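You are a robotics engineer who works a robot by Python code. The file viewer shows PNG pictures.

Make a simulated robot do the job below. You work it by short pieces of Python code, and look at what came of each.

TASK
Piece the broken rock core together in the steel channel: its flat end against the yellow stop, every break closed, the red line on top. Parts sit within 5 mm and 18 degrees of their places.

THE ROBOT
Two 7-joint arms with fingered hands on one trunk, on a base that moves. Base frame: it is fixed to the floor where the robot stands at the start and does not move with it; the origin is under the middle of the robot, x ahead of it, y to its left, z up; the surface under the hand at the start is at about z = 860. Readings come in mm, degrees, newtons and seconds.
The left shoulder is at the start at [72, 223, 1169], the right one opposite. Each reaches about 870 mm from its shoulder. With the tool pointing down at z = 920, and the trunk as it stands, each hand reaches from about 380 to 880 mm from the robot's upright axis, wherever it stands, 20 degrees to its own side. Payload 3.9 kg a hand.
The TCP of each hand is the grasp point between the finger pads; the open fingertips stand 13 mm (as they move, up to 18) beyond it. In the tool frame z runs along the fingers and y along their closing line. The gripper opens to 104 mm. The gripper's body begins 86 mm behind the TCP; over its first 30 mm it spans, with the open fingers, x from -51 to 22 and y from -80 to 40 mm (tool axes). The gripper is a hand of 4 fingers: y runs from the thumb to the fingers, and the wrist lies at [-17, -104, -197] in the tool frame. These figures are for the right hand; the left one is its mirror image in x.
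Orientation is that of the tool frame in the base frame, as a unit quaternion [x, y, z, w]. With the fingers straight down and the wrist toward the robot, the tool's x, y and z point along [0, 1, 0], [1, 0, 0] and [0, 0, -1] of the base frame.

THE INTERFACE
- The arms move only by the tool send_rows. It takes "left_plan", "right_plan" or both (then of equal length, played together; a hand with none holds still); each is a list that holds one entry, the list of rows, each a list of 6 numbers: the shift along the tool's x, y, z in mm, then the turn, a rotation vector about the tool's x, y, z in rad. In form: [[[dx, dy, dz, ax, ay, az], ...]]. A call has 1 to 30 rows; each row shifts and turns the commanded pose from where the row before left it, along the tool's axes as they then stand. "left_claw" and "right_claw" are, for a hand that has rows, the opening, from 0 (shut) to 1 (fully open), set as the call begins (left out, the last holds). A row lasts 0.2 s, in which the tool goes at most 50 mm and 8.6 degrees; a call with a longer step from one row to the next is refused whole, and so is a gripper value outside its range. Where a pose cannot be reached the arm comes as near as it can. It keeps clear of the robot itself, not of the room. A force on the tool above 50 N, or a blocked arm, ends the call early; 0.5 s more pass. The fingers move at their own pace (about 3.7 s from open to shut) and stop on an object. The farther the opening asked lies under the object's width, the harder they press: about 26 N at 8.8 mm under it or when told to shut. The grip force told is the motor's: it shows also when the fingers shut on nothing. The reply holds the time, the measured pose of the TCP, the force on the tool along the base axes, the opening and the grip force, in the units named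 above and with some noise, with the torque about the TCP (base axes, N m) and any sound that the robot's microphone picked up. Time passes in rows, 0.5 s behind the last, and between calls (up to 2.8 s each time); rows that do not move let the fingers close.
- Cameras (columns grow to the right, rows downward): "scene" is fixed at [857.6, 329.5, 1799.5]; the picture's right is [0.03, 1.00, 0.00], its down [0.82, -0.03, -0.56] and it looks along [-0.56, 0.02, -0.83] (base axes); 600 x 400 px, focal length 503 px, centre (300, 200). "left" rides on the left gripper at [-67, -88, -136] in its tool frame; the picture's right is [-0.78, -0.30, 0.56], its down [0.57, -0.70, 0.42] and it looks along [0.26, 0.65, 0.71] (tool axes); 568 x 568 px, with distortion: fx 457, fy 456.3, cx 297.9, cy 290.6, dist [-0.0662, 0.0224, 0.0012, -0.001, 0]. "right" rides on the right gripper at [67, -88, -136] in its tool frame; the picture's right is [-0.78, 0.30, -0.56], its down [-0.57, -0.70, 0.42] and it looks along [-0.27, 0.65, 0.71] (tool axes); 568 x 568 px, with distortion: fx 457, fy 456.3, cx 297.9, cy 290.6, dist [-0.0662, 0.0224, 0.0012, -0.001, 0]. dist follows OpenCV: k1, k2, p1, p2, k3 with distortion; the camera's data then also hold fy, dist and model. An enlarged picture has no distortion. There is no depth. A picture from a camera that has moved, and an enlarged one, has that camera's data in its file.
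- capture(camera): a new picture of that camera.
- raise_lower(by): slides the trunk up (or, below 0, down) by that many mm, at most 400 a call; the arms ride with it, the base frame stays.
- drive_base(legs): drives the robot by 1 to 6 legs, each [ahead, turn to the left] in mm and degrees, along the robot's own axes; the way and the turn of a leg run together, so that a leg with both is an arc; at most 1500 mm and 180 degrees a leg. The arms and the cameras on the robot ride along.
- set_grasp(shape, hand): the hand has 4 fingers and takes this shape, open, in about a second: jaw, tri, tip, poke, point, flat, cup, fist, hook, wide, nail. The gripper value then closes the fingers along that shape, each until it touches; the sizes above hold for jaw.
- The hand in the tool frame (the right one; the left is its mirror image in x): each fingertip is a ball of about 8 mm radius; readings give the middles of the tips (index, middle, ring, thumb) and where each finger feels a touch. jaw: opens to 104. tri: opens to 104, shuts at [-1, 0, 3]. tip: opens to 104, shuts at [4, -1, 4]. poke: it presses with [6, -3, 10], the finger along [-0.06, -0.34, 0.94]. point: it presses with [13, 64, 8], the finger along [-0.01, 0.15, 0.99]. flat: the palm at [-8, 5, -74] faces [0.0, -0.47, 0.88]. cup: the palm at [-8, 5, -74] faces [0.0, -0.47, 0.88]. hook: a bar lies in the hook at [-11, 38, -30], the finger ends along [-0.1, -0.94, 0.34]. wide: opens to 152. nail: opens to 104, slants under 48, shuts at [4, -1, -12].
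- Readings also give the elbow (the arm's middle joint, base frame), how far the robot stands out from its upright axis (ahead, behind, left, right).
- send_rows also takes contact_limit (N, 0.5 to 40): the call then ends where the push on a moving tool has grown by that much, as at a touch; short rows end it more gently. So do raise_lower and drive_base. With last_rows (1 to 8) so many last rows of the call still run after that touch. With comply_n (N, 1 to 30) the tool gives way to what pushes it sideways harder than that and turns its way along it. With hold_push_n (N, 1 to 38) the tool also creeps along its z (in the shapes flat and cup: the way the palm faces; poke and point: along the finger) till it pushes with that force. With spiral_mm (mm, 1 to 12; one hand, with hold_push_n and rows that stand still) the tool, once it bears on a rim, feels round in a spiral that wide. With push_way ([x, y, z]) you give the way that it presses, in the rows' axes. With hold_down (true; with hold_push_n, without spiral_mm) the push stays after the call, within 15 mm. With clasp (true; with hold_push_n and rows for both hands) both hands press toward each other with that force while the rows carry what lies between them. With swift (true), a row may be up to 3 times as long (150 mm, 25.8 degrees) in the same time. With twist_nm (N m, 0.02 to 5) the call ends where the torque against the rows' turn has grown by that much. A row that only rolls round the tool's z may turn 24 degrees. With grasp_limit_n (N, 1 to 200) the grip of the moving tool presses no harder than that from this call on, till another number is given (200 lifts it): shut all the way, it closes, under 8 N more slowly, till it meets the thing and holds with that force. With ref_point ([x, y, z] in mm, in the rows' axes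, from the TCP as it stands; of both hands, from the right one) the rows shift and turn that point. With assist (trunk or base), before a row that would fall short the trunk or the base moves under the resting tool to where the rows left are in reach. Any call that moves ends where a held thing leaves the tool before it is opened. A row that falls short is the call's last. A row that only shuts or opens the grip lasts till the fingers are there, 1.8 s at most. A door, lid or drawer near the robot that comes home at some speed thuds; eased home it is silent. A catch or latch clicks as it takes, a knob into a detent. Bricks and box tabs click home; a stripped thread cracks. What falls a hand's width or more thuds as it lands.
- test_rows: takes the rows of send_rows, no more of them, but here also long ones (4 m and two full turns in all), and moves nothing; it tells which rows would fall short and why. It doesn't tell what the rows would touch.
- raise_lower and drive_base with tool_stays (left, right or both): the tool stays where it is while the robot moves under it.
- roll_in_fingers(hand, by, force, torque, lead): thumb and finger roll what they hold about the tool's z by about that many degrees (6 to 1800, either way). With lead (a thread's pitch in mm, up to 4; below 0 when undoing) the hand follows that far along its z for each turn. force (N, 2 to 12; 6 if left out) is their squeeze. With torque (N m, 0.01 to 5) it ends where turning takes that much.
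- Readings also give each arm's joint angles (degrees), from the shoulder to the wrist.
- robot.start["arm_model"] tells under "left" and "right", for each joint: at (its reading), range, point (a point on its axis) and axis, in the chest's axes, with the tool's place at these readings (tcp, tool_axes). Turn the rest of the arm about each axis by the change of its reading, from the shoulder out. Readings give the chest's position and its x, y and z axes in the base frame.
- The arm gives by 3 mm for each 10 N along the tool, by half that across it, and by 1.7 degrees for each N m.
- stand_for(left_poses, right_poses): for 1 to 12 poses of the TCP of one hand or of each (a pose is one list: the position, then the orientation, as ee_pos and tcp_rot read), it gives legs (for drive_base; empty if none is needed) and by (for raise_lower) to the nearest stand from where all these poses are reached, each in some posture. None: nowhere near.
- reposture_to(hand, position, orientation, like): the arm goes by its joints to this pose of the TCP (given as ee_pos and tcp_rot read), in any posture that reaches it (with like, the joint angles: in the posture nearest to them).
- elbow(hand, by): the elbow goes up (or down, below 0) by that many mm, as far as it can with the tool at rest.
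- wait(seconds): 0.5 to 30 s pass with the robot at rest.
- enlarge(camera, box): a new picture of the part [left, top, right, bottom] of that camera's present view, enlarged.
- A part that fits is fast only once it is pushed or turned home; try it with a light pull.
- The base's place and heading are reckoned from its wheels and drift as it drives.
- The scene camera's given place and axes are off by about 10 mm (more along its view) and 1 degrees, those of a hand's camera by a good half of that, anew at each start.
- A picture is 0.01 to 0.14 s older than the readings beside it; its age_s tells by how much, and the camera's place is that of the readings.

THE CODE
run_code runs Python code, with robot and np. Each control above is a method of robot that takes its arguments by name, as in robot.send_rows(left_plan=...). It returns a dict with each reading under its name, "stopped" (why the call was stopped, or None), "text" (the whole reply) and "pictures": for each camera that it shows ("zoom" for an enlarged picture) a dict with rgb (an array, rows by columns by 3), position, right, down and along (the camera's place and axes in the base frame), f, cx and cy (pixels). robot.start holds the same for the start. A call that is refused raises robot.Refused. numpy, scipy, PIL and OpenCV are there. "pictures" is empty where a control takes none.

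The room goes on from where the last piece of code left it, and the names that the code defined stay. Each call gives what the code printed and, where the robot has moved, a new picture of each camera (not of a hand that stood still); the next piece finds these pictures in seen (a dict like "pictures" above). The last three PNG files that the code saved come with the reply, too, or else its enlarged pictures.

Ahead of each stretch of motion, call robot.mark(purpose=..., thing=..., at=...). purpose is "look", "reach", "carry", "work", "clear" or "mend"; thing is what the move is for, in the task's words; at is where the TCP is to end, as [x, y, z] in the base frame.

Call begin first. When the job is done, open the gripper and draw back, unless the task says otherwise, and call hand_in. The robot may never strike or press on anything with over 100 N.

Request:
begin()

```text
The code runs in /workdir/runs/start0.
t: 0.0
left_ee_pos: [395.9, 410.9, 1105.2]
left_tcp_rot: [0.707, 0.707, 0.0, 0.0]
left_contact_force: [-0.1, -1.1, -0.4]
left_torque: [0.01, 0.0, 0.01]
left_gripper_width: 103.8
left_grasp_force: 0.0
left_shape: jaw
left_fingertips: [[-12.4, 58.5, 2.3], [12.0, 60.3, 3.7], [34.4, 59.9, -0.9], [0.3, -59.7, 1.0]]
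left_joint angles: [4.6, 49.8, 40.4, 139.7, 66.8, -115.0, 20.8]
left_elbow: [112.9, 456.1, 999.6]
right_ee_pos: [504.1, 14.7, 1206.9]
right_tcp_rot: [0.708, 0.707, 0.0, 0.0]
right_contact_force: [-0.5, 0.0, -0.4]
right_torque: [0.03, 0.02, -0.03]
right_gripper_width: 104.0
right_grasp_force: 0.1
right_shape: jaw
right_fingertips: [[11.5, 58.9, 2.6], [-10.9, 60.2, 3.8], [-34.9, 59.3, -0.9], [0.9, -59.6, 0.7]]
right_joint angles: [85.6, 38.0, -42.7, 115.6, 64.7, -115.2, 80.4]
right_elbow: [370.9, -297.2, 1210.9]
trunk travel left (down, up): [-622.0, 318.0]
robot x, y, heading: [-0.7, 4.2, 0.0]
stands out: [582.0, 235.0, 532.0, 366.0]
chest position: [-0.3, -0.3, 1168.5]
chest axes: [[1.0, 0.0, -0.0002], [0.0, 1.0, -0.0001], [0.0002, 0.0001, 1.0]]
at 0 s; pictures: scene, right, left
```

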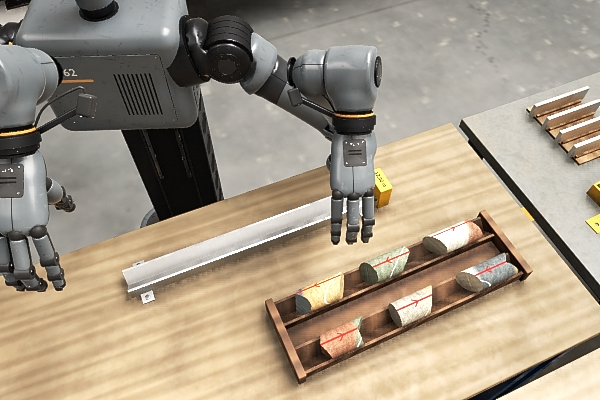

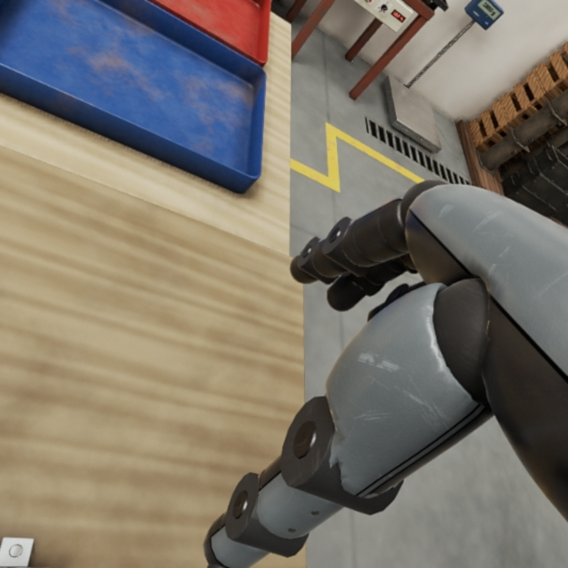

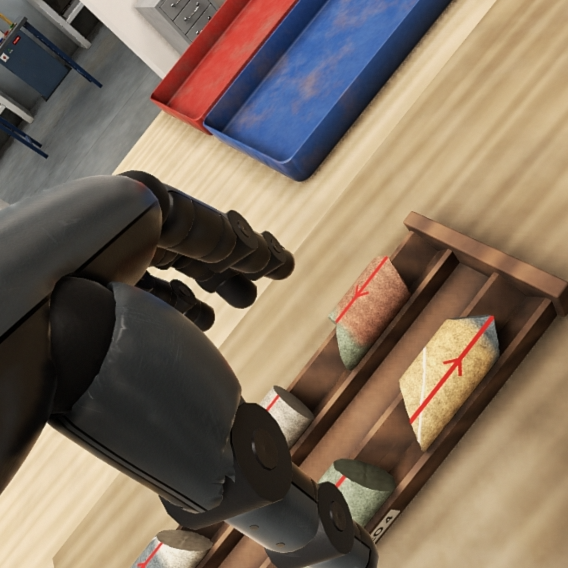

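```python
from PIL import Image
import cv2
print(robot.start.keys())
for k,v in robot.start['pictures'].items():
    print(k,{a:b for a,b in v.items() if a!='rgb'})
print(robot.start['arm_model'])
Z={}
def zoom(cam,box,name):
    r=robot.enlarge(camera=cam,box=box)
    p=r['pictures']['zoom']
    Z[name]=p
    Image.fromarray(p['rgb']).save(name+'.png')
    print(name,p['rgb'].shape,{a:b for a,b in p.items() if a!='rgb'})
    return p
zoom('scene',[250,190,550,390],'s_tray')
zoom('scene',[100,130,420,330],'s_chan')
```

```text
dict_keys(['stopped', 'text', 't', 'left_ee_pos', 'left_tcp_rot', 'left_contact_force', 'left_torque', 'left_gripper_width', 'left_grasp_force', 'left_shape', 'left_fingertips', 'left_joint angles', 'left_elbow', 'right_ee_pos', 'right_tcp_rot', 'right_contact_force', 'right_torque', 'right_gripper_width', 'right_grasp_force', 'right_shape', 'right_fingertips', 'right_joint angles', 'right_elbow', 'trunk travel left (down, up)', 'robot x, y, heading', 'stands out', 'chest position', 'chest axes', 'pictures', 'arm_model'])
scene {'position': array([ 857.6,  329.5, 1799.5]), 'right': array([0.031 , 0.9995, 0.    ]), 'down': array([ 0.8249, -0.0256, -0.5647]), 'along': array([-0.5644,  0.0175, -0.8253]), 'f': 503.1, 'cx': 300.0, 'cy': 200.0, 'age_s': 0.083}
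right {'position': array([ 417. ,   82.4, 1343.5]), 'right': array([ 0.297 , -0.7752,  0.5575]), 'down': array([-0.7018, -0.5731, -0.4231]), 'along': array([ 0.6475, -0.2657, -0.7143]), 'f': 457.0, 'cx': 297.9, 'cy': 290.6, 'fy': 456.3, 'dist': array([-0.0662,  0.0224,  0.0012, -0.001 ,  0.    ]), 'model': 'radial', 'age_s': 0.112}
left {'position': array([ 307.6,  343.7, 1240.4]), 'right': array([-0.2967, -0.7753, -0.5575]), 'down': array([-0.7011,  0.5732, -0.4241]), 'along': array([ 0.6484,  0.2651, -0.7137]), 'f': 457.0, 'cx': 297.9, 'cy': 290.6, 'fy': 456.3, 'dist': array([-0.0662,  0.0224,  0.0012, -0.001 ,  0.    ]), 'model': 'radial', 'age_s': 0.095}
{'left': {'at': [4.57, 49.81, 40.42, 139.67, 66.77, -115.01, 20.84], 'range': [[-66.0, 170.0], [-23.0, 147.0], [-147.0, 147.0], [2.0, 144.0], [-164.0, 164.0], [-115.0, 115.0], [-172.0, 172.0]], 'point': [[69.8, 153.4, 0.1], [71.5, 222.9, 0.2], [77.3, 289.1, -55.6], [112.7, 455.5, -169.2], [176.6, 444.1, -76.7], [291.8, 427.0, 132.9], [324.9, 427.0, 89.0]], 'axis': [[0.0, -0.9553, -0.2956], [0.9968, -0.0236, 0.0763], [-0.0672, -0.7632, 0.6427], [0.679, -0.5069, -0.5309], [-0.4219, 0.3224, -0.8474], [-0.2842, -0.9346, -0.2141], [-0.6019, 0.0001, 0.7986]], 'slides': [False, False, False, False, False, False, False], 'tcp': [396.3, 410.1, -63.6], 'tool_axes': [[0.0001, 1.0, 0.0], [1.0, -0.0001, 0.0001], [0.0001, 0.0, -1.0]]}, 'right': {'at': [85.63, 37.99, -42.75, 115.57, 64.73, -115.17, 80.36], 'range': [[-66.0, 170.0], [-23.0, 147.0], [-147.0, 147.0], [2.0, 144.0], [-164.0, 164.0], [-115.0, 115.0], [-172.0, 172.0]], 'point': [[69.8, -153.7, 0.1], [90.3, -217.6, 18.2], [171.2, -248.9, 21.4], [368.7, -297.5, 43.6], [382.8, -199.3, 97.9], [400.0, -2.7, 234.2], [433.1, -2.8, 190.2]], 'axis': [[0.0, -0.9554, 0.2954], [-0.0761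, -0.2945, -0.9526], [0.9321, -0.3604, 0.037], [-0.2085, -0.45, 0.8683], [-0.1349, 0.8926, 0.4302], [0.787, -0.1672, 0.5939], [0.6023, -0.0006, -0.7983]], 'slides': [False, False, False, False, False, False, False], 'tcp': [504.5, 13.9, 37.7], 'tool_axes': [[0.0002, 1.0, -0.0006], [1.0, -0.0002, 0.0006], [0.0006, -0.0006, -1.0]]}}
s_tray (400, 600, 3) {'position': array([ 857.6,  329.5, 1799.5]), 'right': array([0.031 , 0.9995, 0.    ]), 'down': array([ 0.8249, -0.0256, -0.5647]), 'along': array([-0.5644,  0.0175, -0.8253]), 'f': 1006.2, 'cx': 100.0, 'cy': 20.0, 'age_s': 0.083}
s_chan (400, 600, 3) {'position': array([ 857.6,  329.5, 1799.5]), 'right': array([0.031 , 0.9995, 0.    ]), 'down': array([ 0.8249, -0.0256, -0.5647]), 'along': array([-0.5644,  0.0175, -0.8253]), 'f': 943.3, 'cx': 375.0, 'cy': 143.8, 'age_s': 0.083}
at 0 s; pictures: s_tray.png, s_chan.png
```

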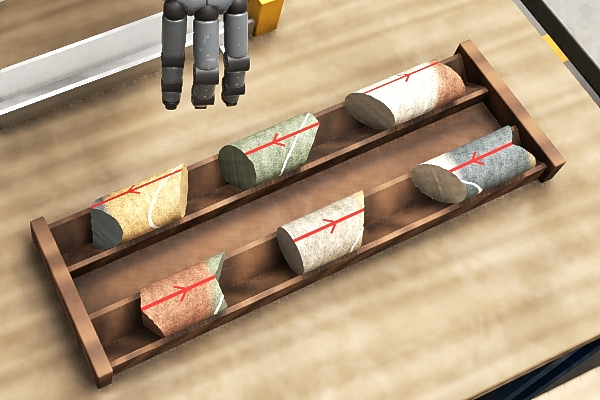

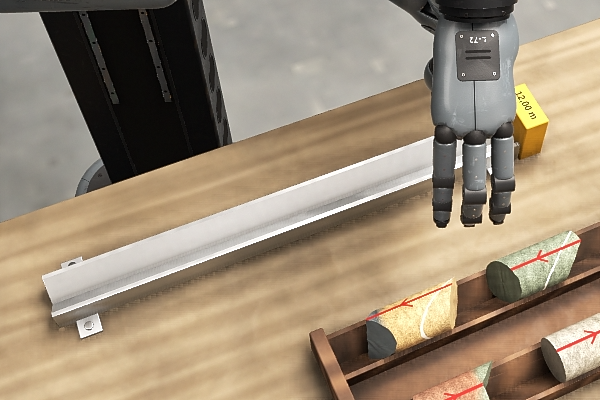

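```python
cs={'A':(320,294),'B':(385,265),'C':(452,238),'D':(341,338),'E':(411,306),'F':(487,273)}
for k,(u,v) in cs.items():
    zoom('scene',[u-48,v-32,u+48,v+32],'s_'+k)
im=np.vstack([np.hstack([Z['s_'+k]['rgb'] for k in 'ABC']),np.hstack([Z['s_'+k]['rgb'] for k in 'DEF'])])
Image.fromarray(im).save('all.png')
import os
for k in cs: os.remove('s_'+k+'.png')
```

```text
s_A (400, 600, 3) {'position': array([ 857.6,  329.5, 1799.5]), 'right': array([0.031 , 0.9995, 0.    ]), 'down': array([ 0.8249, -0.0256, -0.5647]), 'along': array([-0.5644,  0.0175, -0.8253]), 'f': 3144.5, 'cx': 175.0, 'cy': -387.5, 'age_s': 0.083}
s_B (400, 600, 3) {'position': array([ 857.6,  329.5, 1799.5]), 'right': array([0.031 , 0.9995, 0.    ]), 'down': array([ 0.8249, -0.0256, -0.5647]), 'along': array([-0.5644,  0.0175, -0.8253]), 'f': 3144.5, 'cx': -231.2, 'cy': -206.2, 'age_s': 0.083}
s_C (400, 600, 3) {'position': array([ 857.6,  329.5, 1799.5]), 'right': array([0.031 , 0.9995, 0.    ]), 'down': array([ 0.8249, -0.0256, -0.5647]), 'along': array([-0.5644,  0.0175, -0.8253]), 'f': 3144.5, 'cx': -650.0, 'cy': -37.5, 'age_s': 0.083}
s_D (400, 600, 3) {'position': array([ 857.6,  329.5, 1799.5]), 'right': array([0.031 , 0.9995, 0.    ]), 'down': array([ 0.8249, -0.0256, -0.5647]), 'along': array([-0.5644,  0.0175, -0.8253]), 'f': 3144.5, 'cx': 43.8, 'cy': -662.5, 'age_s': 0.083}
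s_E (400, 600, 3) {'position': array([ 857.6,  329.5, 1799.5]), 'right': array([0.031 , 0.9995, 0.    ]), 'down': array([ 0.8249, -0.0256, -0.5647]), 'along': array([-0.5644,  0.0175, -0.8253]), 'f': 3144.5, 'cx': -393.8, 'cy': -462.5, 'age_s': 0.083}
s_F (400, 600, 3) {'position': array([ 857.6,  329.5, 1799.5]), 'right': array([0.031 , 0.9995, 0.    ]), 'down': array([ 0.8249, -0.0256, -0.5647]), 'along': array([-0.5644,  0.0175, -0.8253]), 'f': 3144.5, 'cx': -868.8, 'cy': -256.2, 'age_s': 0.083}
at 0 s; pictures: all.png
```

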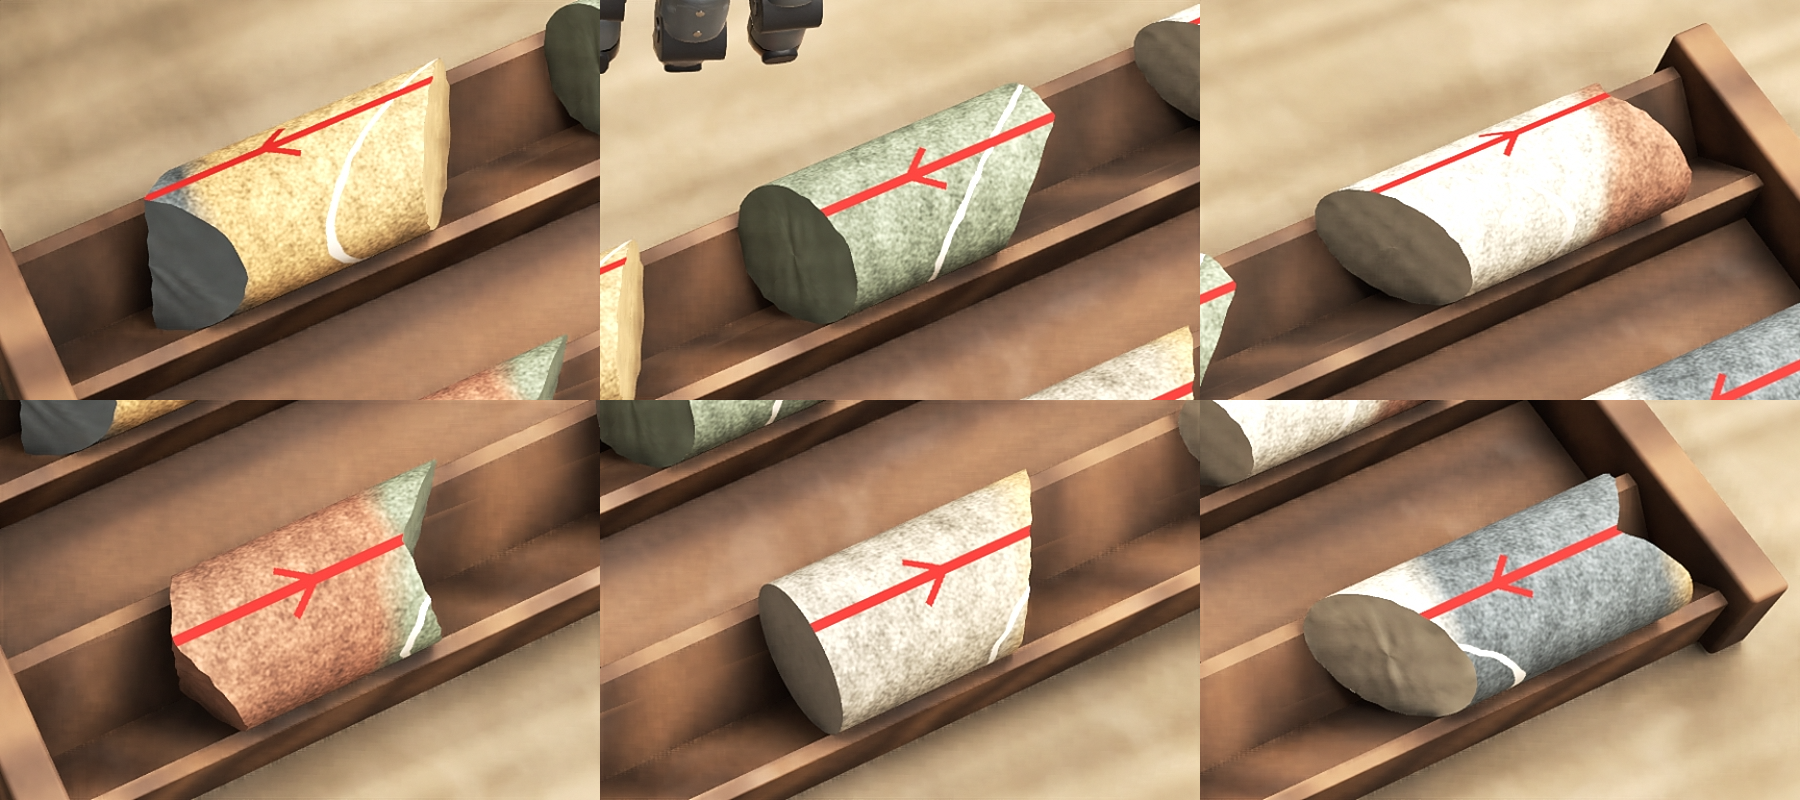

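```python
def zoom(cam,box,name,save=False):
    r=robot.enlarge(camera=cam,box=[float(b) for b in box])
    p=r['pictures']['zoom']
    Z[name]=p
    if save: Image.fromarray(p['rgb']).save(name+'.png')
    return p
zoom('scene',[105,250,201,314],'s_ch0')
zoom('scene',[310,155,406,219],'s_ch1')
zoom('scene',[305,195,401,259],'s_lh')
zoom('scene',[0,240,96,304],'s_rh')
im=np.vstack([np.hstack([Z[k]['rgb'] for k in ['s_ch0','s_ch1']]),np.hstack([Z[k]['rgb'] for k in ['s_lh','s_rh']])])
Image.fromarray(im).save('all.png')
zoom('left',[370,300,530,460],'l_A')
zoom('left',[300,240,440,380],'l_D')
zoom('left',[240,370,420,550],'l_EB')
im=np.hstack([Z[k]['rgb'] for k in ['l_A','l_D','l_EB']])
Image.fromarray(im).save('all2.png')
print({a:b for a,b in Z['l_A'].items() if a!='rgb'})
```

```text
{'position': array([ 307.6,  343.7, 1240.4]), 'right': array([-0.2967, -0.7753, -0.5575]), 'down': array([-0.7011,  0.5732, -0.4241]), 'along': array([ 0.6484,  0.2651, -0.7137]), 'f': 1566.7, 'cx': -247.9, 'cy': -29.8, 'age_s': 0.095}
at 0 s; pictures: all.png, all2.png
```

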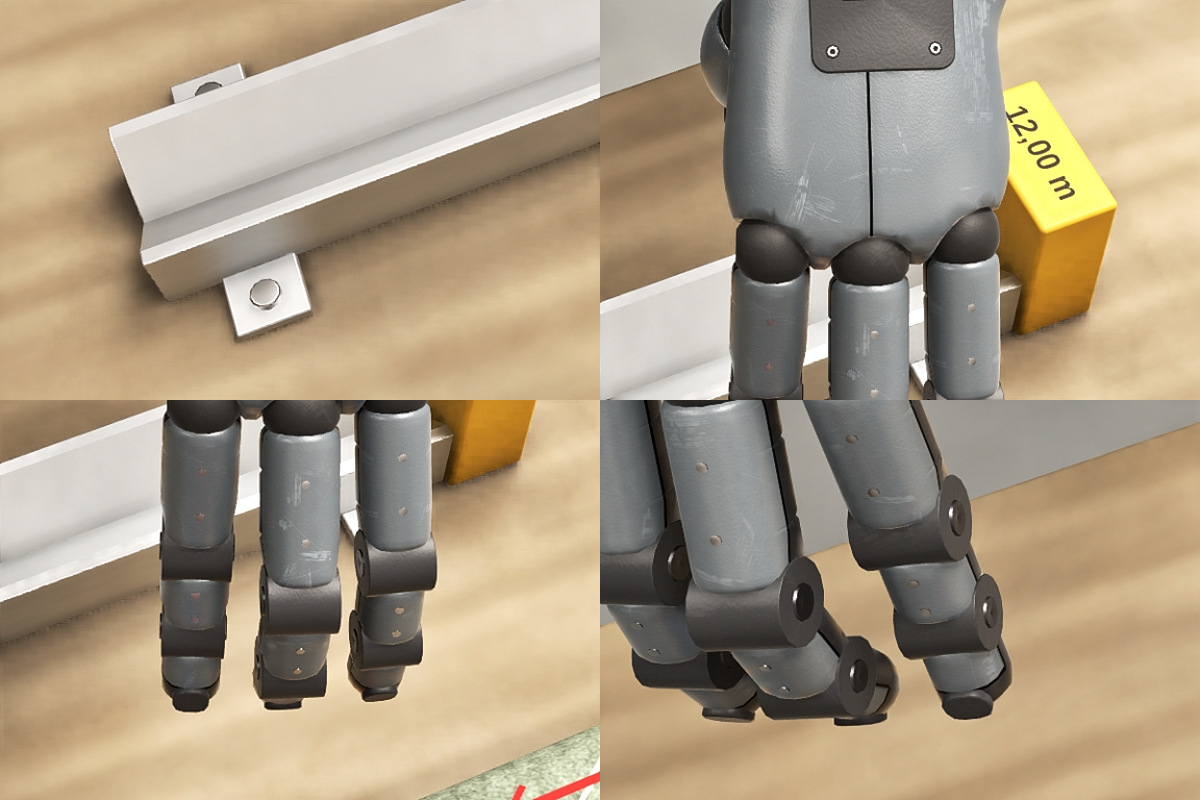

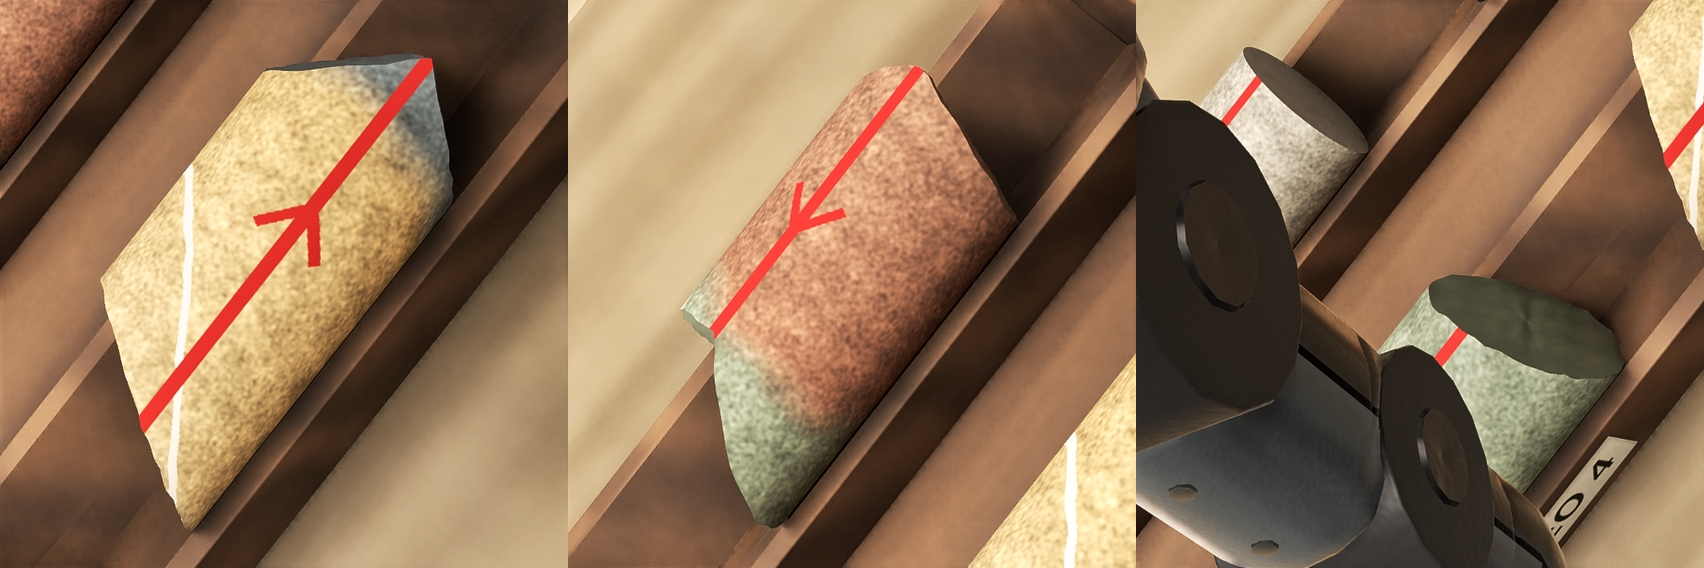

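```python
np.set_printoptions(precision=2,suppress=True,linewidth=160)
from scipy.spatial.transform import Rotation as Rot
def ray(p,u,v):
    if 'dist' in p and p.get('dist') is not None:
        K=np.array([[p['f'],0,p['cx']],[0,p.get('fy',p['f']),p['cy']],[0,0,1]])
        x,y=cv2.undistortPoints(np.array([[[u,v]]],float),K,np.array(p['dist']))[0,0]
    else:
        x,y=(u-p['cx'])/p['f'],(v-p['cy'])/p['f']
    d=x*p['right']+y*p['down']+p['along']
    return np.array(p['position']),d/np.linalg.norm(d)
def atz(p,u,v,z):
    o,d=ray(p,u,v); return o+d*(z-o[2])/d[2]
def tri(*obs):
    A=np.zeros((3,3));b=np.zeros(3);rs=[]
    for p,u,v in obs:
        o,d=ray(p,u,v);M=np.eye(3)-np.outer(d,d);A+=M;b+=M@o;rs.append((M,o))
    X=np.linalg.solve(A,b)
    return X,[round(float(np.linalg.norm(M@(X-o))),1) for M,o in rs]
S=robot.start['pictures']
print('A head',tri((Z['s_A'],146,199),(Z['l_A'],426,58)))
print('A tail',tri((Z['s_A'],432,78),(Z['l_A'],142,427)))
print('A arrow',tri((Z['s_A'],263,148),(Z['l_A'],311,208)))
print('D tail',tri((Z['s_D'],174,241),(Z['l_D'],918-568,68)))
print('D head',tri((Z['s_D'],403,139),(Z['l_D'],713-568,333)))
print('E tail',tri((Z['s_E'],213,229),(Z['l_EB'],1259-1136,78)))
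print('B head',tri((Z['s_B'],224,213),(Z['l_EB'],1463-1136,331)))
print('right tab',tri((Z['s_ch0'],265,291),(S['right'],15,550)))
for n,(u,v) in {'tabL':(239,340),'tabR':(312,316),'chanbot':(169,301)}.items(): print(n,atz(Z['s_ch0'],u,v,860))
for n,(u,v) in {'stop1':(421,334),'stop2':(488,310)}.items(): print(n,atz(Z['s_ch1'],u,v,860))
zoom('right',[0,480,88,568],'r_tab',True)
zoom('left',[388,190,568,370],'l_tray',True)
zoom('scene',[230,290,380,390],'s_tray0',True)
```

```text
A head (array([467.5 , 332.24, 915.9 ]), [0.6, 0.6])
A tail (array([430.38, 422.6 , 916.73]), [0.4, 0.4])
A arrow (array([452.2 , 368.82, 916.49]), [0.1, 0.1])
D tail (array([567.5 , 373.87, 920.73]), [1.5, 1.5])
D head (array([540.05, 441.92, 921.  ]), [1.0, 1.0])
E tail (array([509.44, 518.16, 922.1 ]), [0.6, 0.6])
B head (array([418.69, 484.89, 921.55]), [0.6, 0.6])
right tab (array([435.4 ,  39.26, 854.45]), [4.2, 4.2])
tabL [455.98  31.2  860.  ]
tabR [448.56  53.26 860.  ]
chanbot [442.01   6.94 860.  ]
stop1 [243.35 521.67 860.  ]
stop2 [233.79 546.98 860.  ]
at 0 s; pictures: r_tab.png, l_tray.png, s_tray0.png
```

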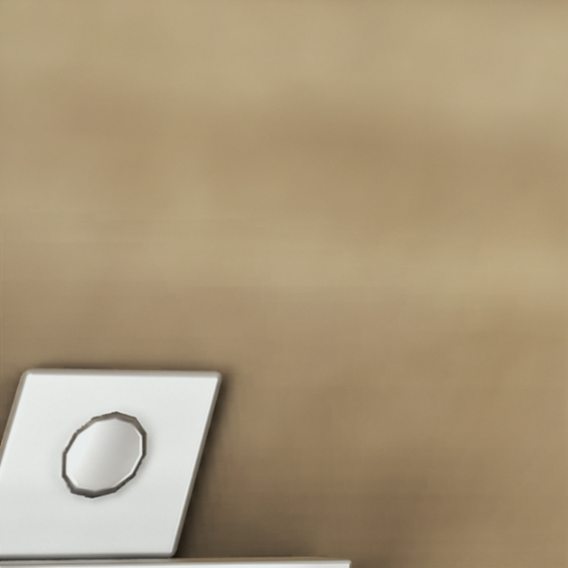

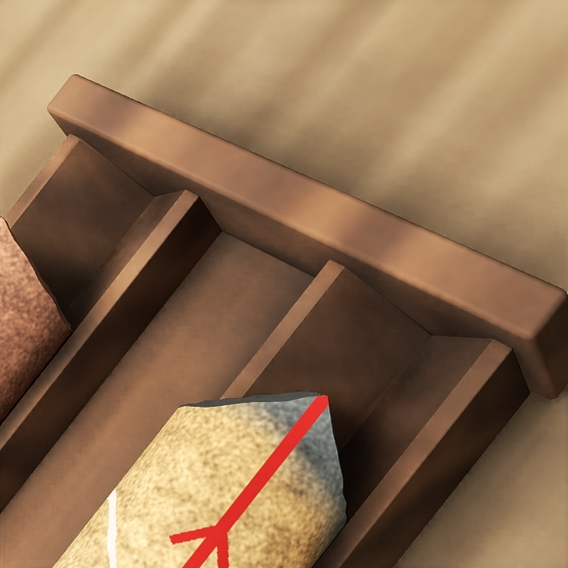

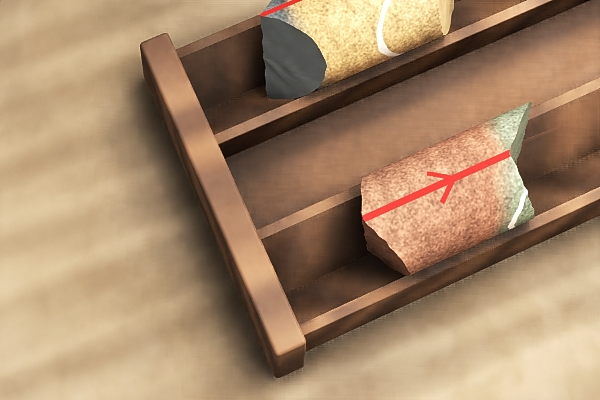

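```python
from scipy.optimize import least_squares
sil={'A':[('s_A',[(181,163),(438,58),(235,315),(432,231)]),('l_A',[(102,279),(266,71),(190,531),(453,203)])],
'D':[('s_D',[(175,177),(433,60),(247,330),(440,240)]),('l_D',[(682-568,308),(862-568,84),(785-568,518),(1016-568,222)])],
'B':[('s_B',[(160,187),(412,84),(240,320),(400,251)]),('l_EB',[(1430-1136,285),(1381-1136,347),(1622-1136,370),(1530-1136,485)])],
'E':[('s_E',[(168,184),(426,70),(240,333),(419,249)]),('l_EB',[(1245-1136,49),(1200-1136,104),(1367-1136,151),(1300-1136,237)])],
'C':[('s_C',[(130,193),(397,85),(265,297),(478,200)])],
'F':[('s_F',[(118,201),(405,74),(266,309),(485,203)])]}
lines={'A':[('s_A',[(146,199),(432,78)]),('l_A',[(426,58),(142,427)])],
'D':[('s_D',[(403,139),(174,241)]),('l_D',[(713-568,333),(918-568,68)])],
'B':[('s_B',[(224,213),(453,117)])],'E':[('s_E',[(431,129),(213,229)])],
'C':[('s_C',[(408,95),(174,191)])],'F':[('s_F',[(223,217),(418,131)])]}  # head, tail
def fitcyl(k):
    def res(x):
        c=np.array([x[0],400,x[1]]);a=np.array([-np.sin(x[2]),np.cos(x[2]),0]);r=[]
        for n,pts in sil[k]:
            for u,v in pts:
                o,d=ray(Z[n],u,v);m=np.cross(a,d);m/=np.linalg.norm(m);r.append(abs((c-o)@m)-x[3])
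        return r
    s=least_squares(res,[450 if k in 'ABC' else 555,895,0.38,25]);return s
for k in 'ABDE':
    s=fitcyl(k);print(k,s.x,np.degrees(s.x[2]),s.fun)
# tray features
for n,a,b in [('lip_far',(301,331),(72,137)),('lip2',(259,234),(189,192)),('lip3',(217,141),(335,263)),('lip4',(177,55),(502,344))]:
    print(n,tri((Z['s_tray0'],*a),(Z['l_tray'],*b)))
for n,a,b in [('c1',(305,345),(48,107)),('c2',(277,358),(75,73)),('c3',(167,33),(531,338))]:
    print(n,tri((Z['s_tray0'],*a),(Z['l_tray'],*b)))
def proj(p,X):
    X=np.atleast_2d(X)-p['position'];z=X@p['along'];x=X@p['right']/z;y=X@p['down']/z
    if p.get('dist') is not None:
        k1,k2,p1,p2,k3=p['dist'];r2=x*x+y*y;f=1+k1*r2+k2*r2*r2
        x,y=x*f+2*p1*x*y+p2*(r2+2*x*x),y*f+p1*(r2+2*y*y)+2*p2*x*y
    return np.c_[x*p['f']+p['cx'],y*p.get('fy',p['f'])+p['cy']]
ims=[]
for h,n in (('left','s_lh'),('right','s_rh')):
    R=Rot.from_quat(robot.start[h+'_tcp_rot']).as_matrix();T=np.array(robot.start[h+'_fingertips'])@R.T+robot.start[h+'_ee_pos']
    im=Z[n]['rgb'].copy()
    for X,uv in zip(T,proj(Z[n],T)):
        cv2.circle(im,tuple(int(a) for a in uv),int(8*Z[n]['f']/((X-Z[n]['position'])@Z[n]['along'])),(0,255,0),1)
    ims.append(im)
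Image.fromarray(np.hstack(ims)).save('all.png')
ims=[]
for h in ('left','right'):
    R=Rot.from_quat(robot.start[h+'_tcp_rot']).as_matrix();T=np.array(robot.start[h+'_fingertips'])@R.T+robot.start[h+'_ee_pos']
    p=S[h];im=p['rgb'].copy()
    for X,uv in zip(T,proj(p,T)):
        cv2.circle(im,tuple(int(a) for a in uv),int(8*p['f']/((X-p['position'])@p['along'])),(0,255,0),1)
    ims.append(im)
Image.fromarray(np.hstack(ims)).save('all2.png')
```

```text
A [452.48 895.2    0.38  24.15] 21.521069124412108 [-0.26  0.51  0.52 -0.29  0.05 -0.29 -0.67  0.42]
B [452.73 897.9    0.38  23.92] 21.960914962803173 [-0.29 -0.12  0.08 -0.43  0.05  0.32  0.52 -0.13]
D [557.22 895.64   0.39  23.67] 22.075312541034265 [-0.57  0.62  0.41 -0.35  0.78 -0.84 -0.45  0.39]
E [558.05 898.33   0.39  23.74] 22.402240839184326 [ 0.   -0.06  0.24 -0.29 -0.38  0.43  0.25 -0.2 ]
lip_far (array([605.26, 344.48, 883.87]), [2.2, 2.2])
lip2 (array([561.08, 326.9 , 884.27]), [2.2, 2.2])
lip3 (array([515.41, 308.36, 882.03]), [2.0, 2.0])
lip4 (array([471.06, 290.12, 880.54]), [1.4, 1.4])
c1 (array([613.83, 345.4 , 892.87]), [2.7, 2.7])
c2 (array([618.9 , 332.65, 892.71]), [2.9, 2.9])
c3 (array([463.9 , 285.82, 890.7 ]), [1.3, 1.3])
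at 0 s; pictures: all.png, all2.png
```

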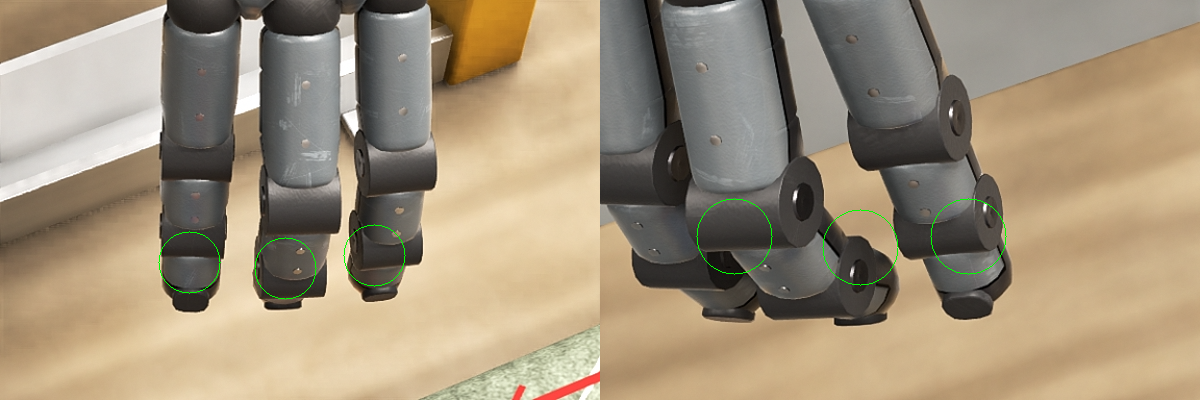

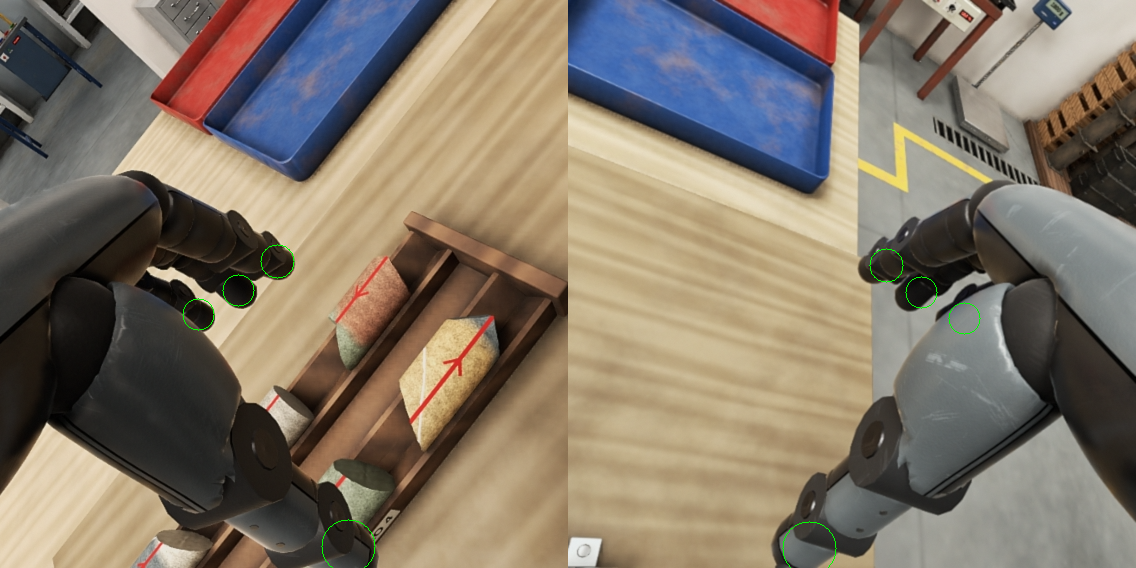

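```python
zoom('scene',[450,200,546,264],'s_tr1')
zoom('scene',[460,235,556,299],'s_tr2')
zoom('scene',[240,285,336,349],'s_tr3')
zoom('scene',[255,330,351,394],'s_tr4')
im=np.vstack([np.hstack([Z[k]['rgb'] for k in ['s_tr1','s_tr2']]),np.hstack([Z[k]['rgb'] for k in ['s_tr3','s_tr4']])])
Image.fromarray(im).save('all.png')
zoom('scene',[112,256,184,304],'s_ch2')
Image.fromarray(cv2.resize(Z['s_ch2']['rgb'],None,fx=2,fy=2,interpolation=cv2.INTER_CUBIC)).save('all2.png')
zoom('left',[110,448,230,568],'l_F')
zoom('left',[130,30,350,250],'l_blue')
zoom('right',[110,0,330,220],'r_blue')
Image.fromarray(np.hstack([Z[k]['rgb'] for k in ['l_F','l_blue','r_blue']])).save('all3.png')
```

```text
at 0 s; pictures: all.png, all2.png, all3.png
```

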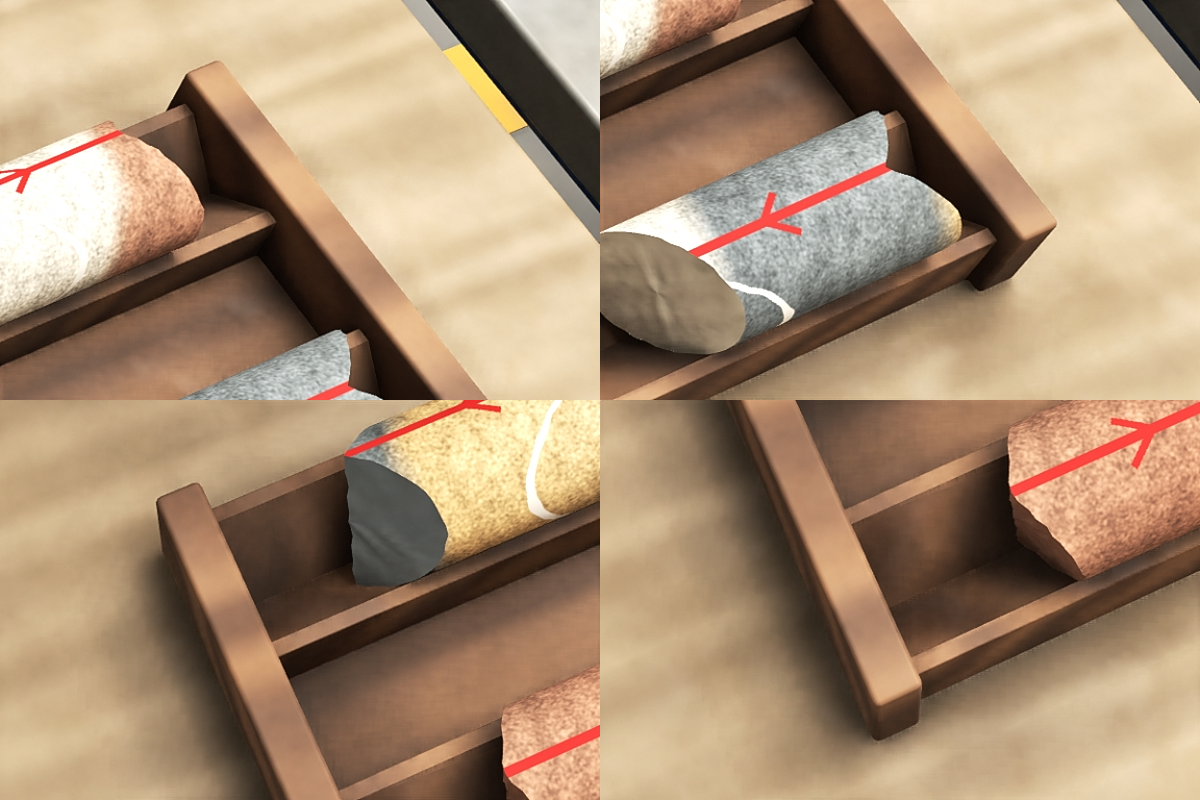

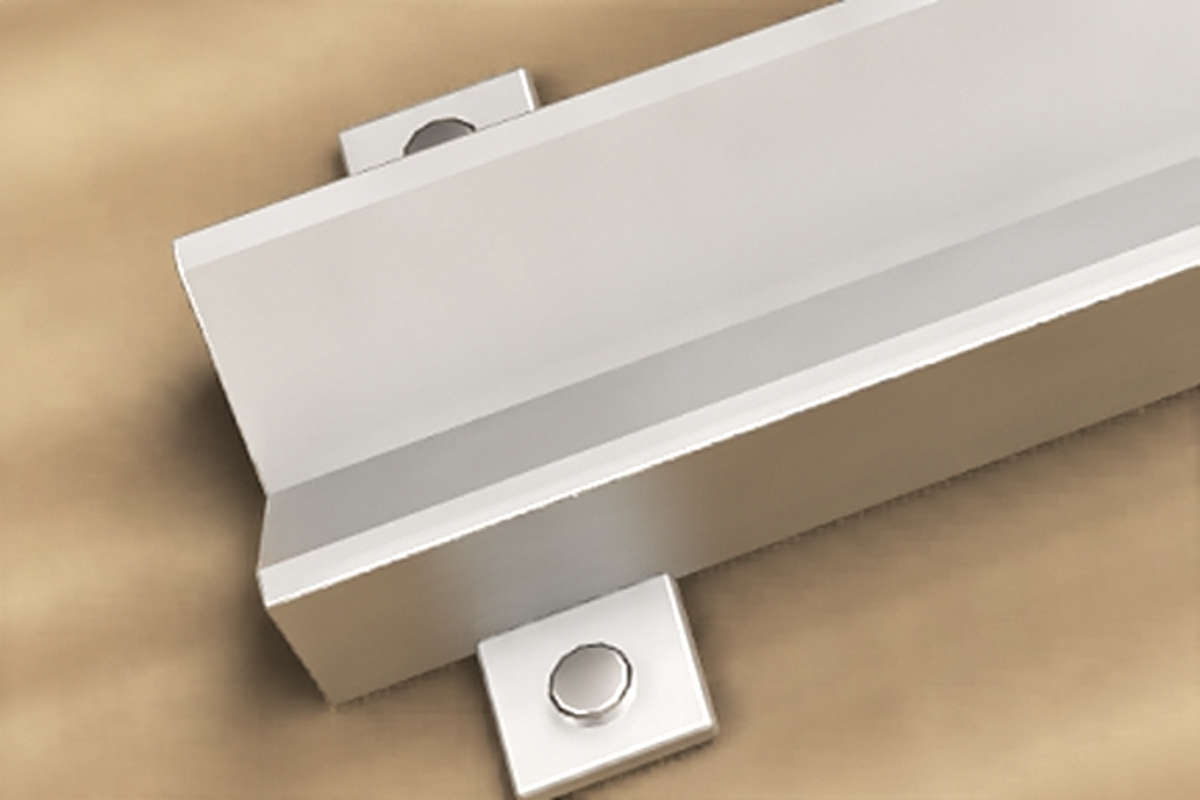

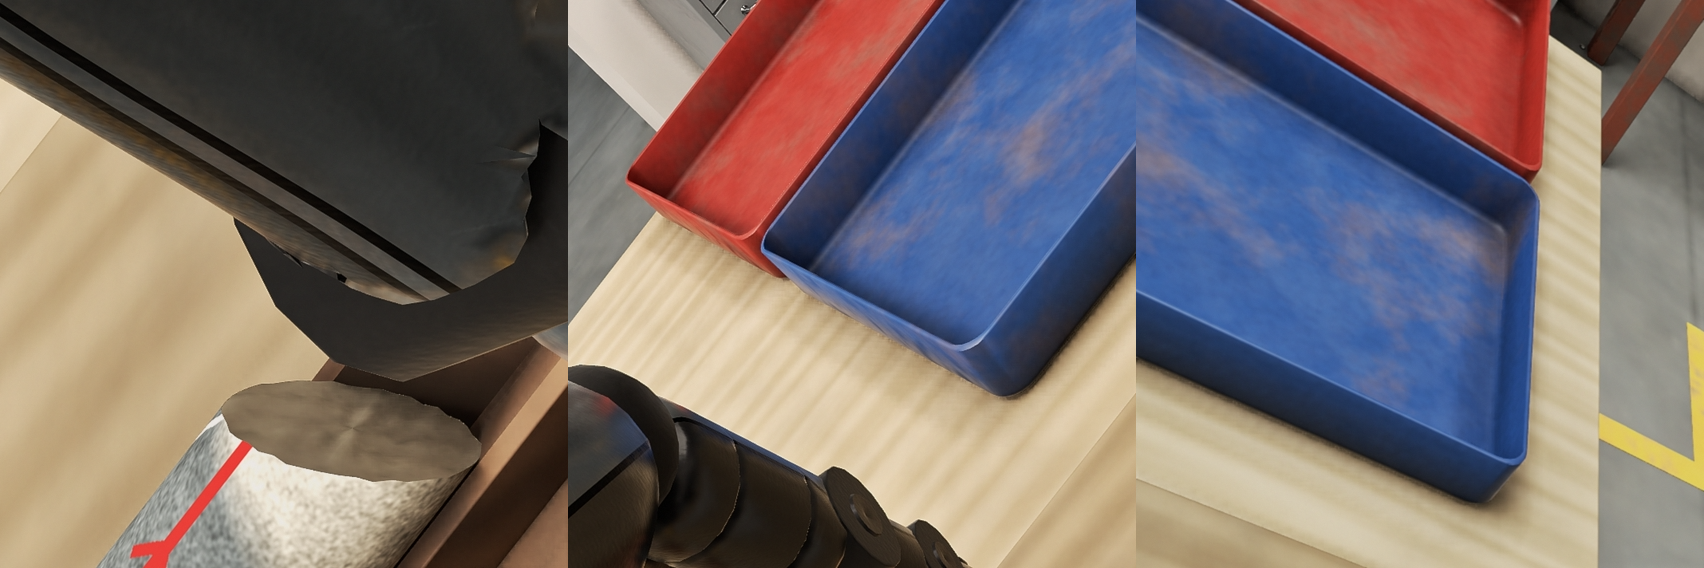

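```python
Z['S_left']=S['left'];Z['S_right']=S['right']
def camof(n): return {'s':'cs','l':'cl','r':'cr'}[n[0]] if n[0]!='S' else {'S_left':'cl','S_right':'cr'}[n]
def corr(p,e):
    Rm=np.c_[p['right'],p['down'],p['along']];U,_,Vt=np.linalg.svd(Rm);Rm=U@Vt
    R2=Rm@Rot.from_rotvec(np.radians(e[3:])).as_matrix()
    q={k:v for k,v in p.items()};q['position']=p['position']+Rm@e[:3];q['right'],q['down'],q['along']=R2.T
    return q
P={'cs':np.zeros(6),'cl':np.zeros(6),'cr':np.zeros(6),'tray':np.array([538,318,22.,896]),'tg':np.array([48.5,24,882,490]),'R':np.array([23.8]),
   'chan':np.array([416,0,22.,865]),'cg':np.array([20,20,25,560]),'tab':np.array([35.,37,868])}
for k,s in zip('ABCDEF',[(40,140),(200,290),(450,360),(115,40),(275,195),(370,450)]): P['p'+k]=np.array([0.,*s])
def frame(t):
    a=np.radians(t[2]);return np.array([t[0],t[1],0]),np.array([-np.sin(a),np.cos(a),0]),np.array([np.cos(a),np.sin(a),0])
ez=np.array([0,0,1.])
def TP(P,s,w,z):
    o,a,n=frame(P['tray']);return o+a*s+n*w+ez*z
def CP(P,s,w,z):
    o,a,n=frame(P['chan']);return o+a*s+n*w+ez*z
def gw(P,k): return P['tg'][0]*(-1 if k in 'ABC' else 1)
def LP(P,k,i):
    r=np.radians(P['p'+k][0]);R=P['R'][0];return TP(P,P['p'+k][1+i],gw(P,k)+R*np.sin(r),P['tray'][3]+R*np.cos(r))
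OBS=[] # (fn,pic,uv,sigma)
LOBS=[] # (fn->(point,dir,radius),pic,uv,sigma mm)
lines['B'].append(('l_EB',[(1463-1136,331),None]));lines['E'].append(('l_EB',[None,(1259-1136,78)]));lines['F'].append(('l_F',[(248,444),None]))
for k,L in lines.items():
    for n,pts in L:
        for i,uv in enumerate(pts):
            if uv: OBS.append((lambda P,k=k,i=i:LP(P,k,i),n,uv,1.5))
for k,L in sil.items():
    for n,pts in L:
        for uv in pts: LOBS.append((lambda P,k=k:(TP(P,0,gw(P,k),P['tray'][3]),frame(P['tray'])[1],P['R'][0]),n,uv,0.5))
def lip(P,g,sd,e): return TP(P,e*P['tg'][3],g*P['tg'][0]+sd*P['tg'][1],P['tg'][2])
for (g,sd),a,b,c in [((1,1),('s_tr4',(315,269)),(72,138),('s_tr2',(391,234))),((1,-1),('s_tr4',(248,118)),(189,192),('s_tr2',(300,116))),((-1,1),('s_tr3',(272,249)),(335,263),('s_tr1',(271,217))),((-1,-1),('s_tr3',(216,116)),(502,344),('s_tr1',(187,108)))]:
    OBS.append((lambda P,g=g,sd=sd:lip(P,g,sd,0),*a,2.5));OBS.append((lambda P,g=g,sd=sd:lip(P,g,sd,0),'l_tray',b,2.5));OBS.append((lambda P,g=g,sd=sd:lip(P,g,sd,1),*c,2.5))
def tips(r,h):
    R=Rot.from_quat(r[h+'_tcp_rot']).as_matrix();return np.array(r[h+'_fingertips'])@R.T+r[h+'_ee_pos']
TL,TR=tips(robot.start,'left'),tips(robot.start,'right')
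for X,uv in zip(TL,[(190,275),(284,277),(376,266)]): OBS.append((lambda P,X=X:X,'s_lh',uv,6))
for X,uv in zip(TR,[(375,274),(264,284),(134,281)]): OBS.append((lambda P,X=X:X,'s_rh',uv,8))
for X,uv in zip(TL,[(277,262),(240,292),(198,315)]): OBS.append((lambda P,X=X:X,'S_left',uv,3))
for X,uv in zip(TR,[(309,267),(344,295)]): OBS.append((lambda P,X=X:X,'S_right',uv,3))
# channel
OBS.append((lambda P:CP(P,0,0,P['chan'][3]),'s_ch2',(267/2,496/2),2))
OBS.append((lambda P:CP(P,0,-P['cg'][0],P['chan'][3]+P['cg'][1]),'s_ch2',(184/2,272/2),2))
OBS.append((lambda P:CP(P,0,P['cg'][0],P['chan'][3]+P['cg'][1]),'s_ch2',(257/2,571/2),2))
OBS.append((lambda P:CP(P,0,-P['cg'][2],P['chan'][3]+P['cg'][1]),'s_ch2',(174/2,241/2),2))
OBS.append((lambda P:CP(P,0,P['cg'][2],P['chan'][3]+P['cg'][1]),'s_ch2',(268/2,605/2),2))
OBS.append((lambda P:CP(P,P['cg'][3],P['cg'][2],P['chan'][3]+P['cg'][1]),'s_ch1',(421,284),3))
OBS.append((lambda P:CP(P,*P['tab']),'s_ch2',(590/2,680/2),2));OBS.append((lambda P:CP(P,*P['tab']),'r_tab',(104,454),2))
def PRI(P):
    return np.r_[P['cs']/[8,8,14,.8,.8,.8],P['cl']/[4,4,6,.5,.5,.5],P['cr']/[4,4,6,.5,.5,.5],(P['chan'][2]-P['tray'][2])/3,(P['tab'][2]-P['chan'][3]-1)/3,(P['tab'][2]-864)/5,(P['cg'][0]-P['cg'][1])/2]
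EXTRA=[]
def resid(P,verbose=False):
    C={}
    def cam(n):
        if n not in C: C[n]=corr(Z[n],P[camof(n)])
        return C[n]
    r=[PRI(P)]+[np.atleast_1d(f(P)) for f in EXTRA]
    for f,n,uv,s in OBS:
        e=(proj(cam(n),f(P))[0]-uv);r.append(e/s)
        if verbose and np.abs(e/s).max()>1.8: print(n,uv,e)
    for f,n,uv,s in LOBS:
        c,a,R=f(P);o,d=ray(cam(n),*uv);m=np.cross(a,d);m/=np.linalg.norm(m);e=(c-o)@m
        e=abs(e)-R if R else e
        r.append([e/s])
        if verbose and abs(e/s)>1.8: print('line',n,uv,round(e,2))
    return np.concatenate(r)
def solve():
    global P
    ks=list(P);ix=np.cumsum([0]+[len(P[k]) for k in ks])
    un=lambda x:{k:x[ix[i]:ix[i+1]] for i,k in enumerate(ks)}
    s=least_squares(lambda x:resid(un(x)),np.concatenate([P[k] for k in ks]).astype(float),loss='soft_l1',f_scale=2,x_scale='jac',max_nfev=30)
    P=un(s.x);sd=un(np.sqrt(np.diag(np.linalg.pinv(s.jac.T@s.jac))))
    resid(P,True)
    for k in ks: print(k,P[k],'+-',sd[k])
solve()
cc=lambda n:corr(Z[n],P[camof(n)])
```

```text
s_A (146, 199) [  0.36 117.98]
s_A (432, 78) [ 28.99 104.52]
l_A (426, 58) [3.17 4.69]
line l_D (294, 84) -1.25
line s_C (478, 200) -1.26
line s_F (485, 203) -0.95
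cs [-10.67  -5.7    0.64  -0.15   0.78   0.57] +- [4.23 3.7  1.94 0.27 0.29 0.17]
cl [ 1.35 -0.83  1.42 -0.15 -0.51 -0.1 ] +- [1.28 1.25 1.36 0.26 0.25 0.16]
cr [ 3.57 -0.62 -1.28  0.01  0.15  0.  ] +- [1.94 1.85 3.9  0.42 0.42 0.36]
tray [536.6  318.58  21.62 900.9 ] +- [1.03 0.93 0.19 1.86]
tg [ 48.22  23.53 888.22 479.84] +- [0.16 0.24 2.03 2.06]
R [23.62] +- [0.12]
chan [408.37  -2.3   20.67 863.27] +- [2.97 2.27 0.22 5.26]
cg [ 21.03  21.02  25.68 552.79] +- [0.41 0.96 0.42 3.43]
tab [ 30.06  39.46 864.27] +- [0.72 1.86 4.32]
pA [-196.89   31.33  140.35] +- [0.92 0.56 0.68]
pB [  0.66 198.58 280.9 ] +- [0.73 0.77 1.11]
pC [-30.2  432.42 341.71] +- [1.6  1.77 1.38]
pD [ -0.9  113.81  40.93] +- [0.68 0.54 0.42]
pE [ -0.36 271.73 195.91] +- [0.78 1.09 0.77]
pF [  0.72 367.8  441.07] +- [0.82 1.45 1.77]
at 0 s; pictures: none, as the robot has not moved
```

```python
P['pA']=np.array([-30.,40,137]);solve()
# unrolled textures of the pieces
def unroll(k,n,s0,s1,sc=4):
    R=P['R'][0];ss=np.arange(s0,s1,1/sc);th=np.radians(np.arange(-130,130,np.degrees(1/sc/R)))
    SS,TH=np.meshgrid(ss,th);o,a,nn=frame(P['tray'])
    X=o+SS[...,None]*a+(gw(P,k)+R*np.sin(TH))[...,None]*nn+(P['tray'][3]+R*np.cos(TH))[...,None]*ez
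    p=cc(n);uv=proj(p,X.reshape(-1,3)).reshape(*SS.shape,2).astype(np.float32)
    im=cv2.remap(p['rgb'],uv[...,0],uv[...,1],cv2.INTER_LINEAR)
    N=np.sin(TH)[...,None]*nn+np.cos(TH)[...,None]*ez
    im[((p['position']-X)*N).sum(-1)<0]=0
    for s in range(int(np.ceil(s0/10))*10,int(s1),10):
        cv2.line(im,(int((s-s0)*sc),0),(int((s-s0)*sc),im.shape[0]),(0,255,255),1) if s%20==0 else None
        cv2.putText(im,str(s),(int((s-s0)*sc),12),0,.4,(255,255,0)) if s%20==0 else None
    for t in (-90,0,90):
        y=int(np.radians(t+130)*R*sc);cv2.line(im,(0,y),(im.shape[1],y),(0,255,0),1)
    return im
r1=np.hstack([unroll('A','s_A',20,160),unroll('B','s_B',170,310),unroll('C','s_C',315,455),unroll('A','l_A',20,160)])
r2=np.hstack([unroll('D','s_D',20,160),unroll('E','s_E',170,310),unroll('F','s_F',340,480),unroll('D','l_D',20,160)])
Image.fromarray(np.vstack([r1,r2])).save('all.png')
AM=robot.start['arm_model']
def fk(q,h='left'):
    m=AM[h];R=np.eye(3);t=np.zeros(3);pts=[];axs=[]
    for i in range(7):
        p=np.array(m['point'][i]);a=np.array(m['axis'][i]);a=a/np.linalg.norm(a)
        pts.append(R@p+t);axs.append(R@a)
        Ri=cv2.Rodrigues(a*np.radians(q[i]-m['at'][i]))[0]
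        t=t+R@(p-Ri@p);R=R@Ri
    return R@np.array(m['tcp'])+t,R@np.array(m['tool_axes']).T,np.array(pts),np.array(axs)
print(fk(robot.start['left_joint angles'])[:2])
```

```text
line s_A (181, 163) 0.93
line l_D (294, 84) -1.09
line s_C (478, 200) -1.37
line s_F (485, 203) -1.01
cs [-7.31 -0.71 -0.07  0.22  0.56  0.73] +- [4.06 3.57 1.93 0.26 0.27 0.17]
cl [ 1.79 -0.47  0.44 -0.02 -0.55 -0.14] +- [1.24 1.19 1.31 0.25 0.24 0.16]
cr [ 3.56 -0.8  -2.45 -0.09  0.15 -0.19] +- [1.95 1.87 3.92 0.43 0.42 0.36]
tray [535.86 317.96  21.61 902.16] +- [1.   0.9  0.19 1.8 ]
tg [ 48.2   23.5  890.03 478.33] +- [0.16 0.24 1.98 1.99]
R [23.62] +- [0.12]
chan [406.5   -3.24  20.62 865.  ] +- [3.   2.27 0.22 5.33]
cg [ 21.12  20.83  25.81 552.69] +- [0.41 0.94 0.43 3.48]
tab [ 30.17  39.65 866.  ] +- [0.72 1.89 4.41]
pA [-29.72  39.68 136.22] +- [0.74 0.43 0.6 ]
pB [  0.82 198.22 280.51] +- [0.73 0.76 1.08]
pC [-29.98 431.68 341.19] +- [1.6  1.71 1.34]
pD [ -0.64 113.57  40.81] +- [0.67 0.53 0.42]
pE [ -0.1  271.05 195.49] +- [0.78 1.07 0.76]
pF [  0.85 366.93 439.84] +- [0.81 1.4  1.71]
(array([396.37, 409.76, -63.51]), array([[ 0.,  1.,  0.],
       [ 1., -0.,  0.],
       [ 0.,  0., -1.]]))
at 0 s; pictures: none, as the robot has not moved
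```

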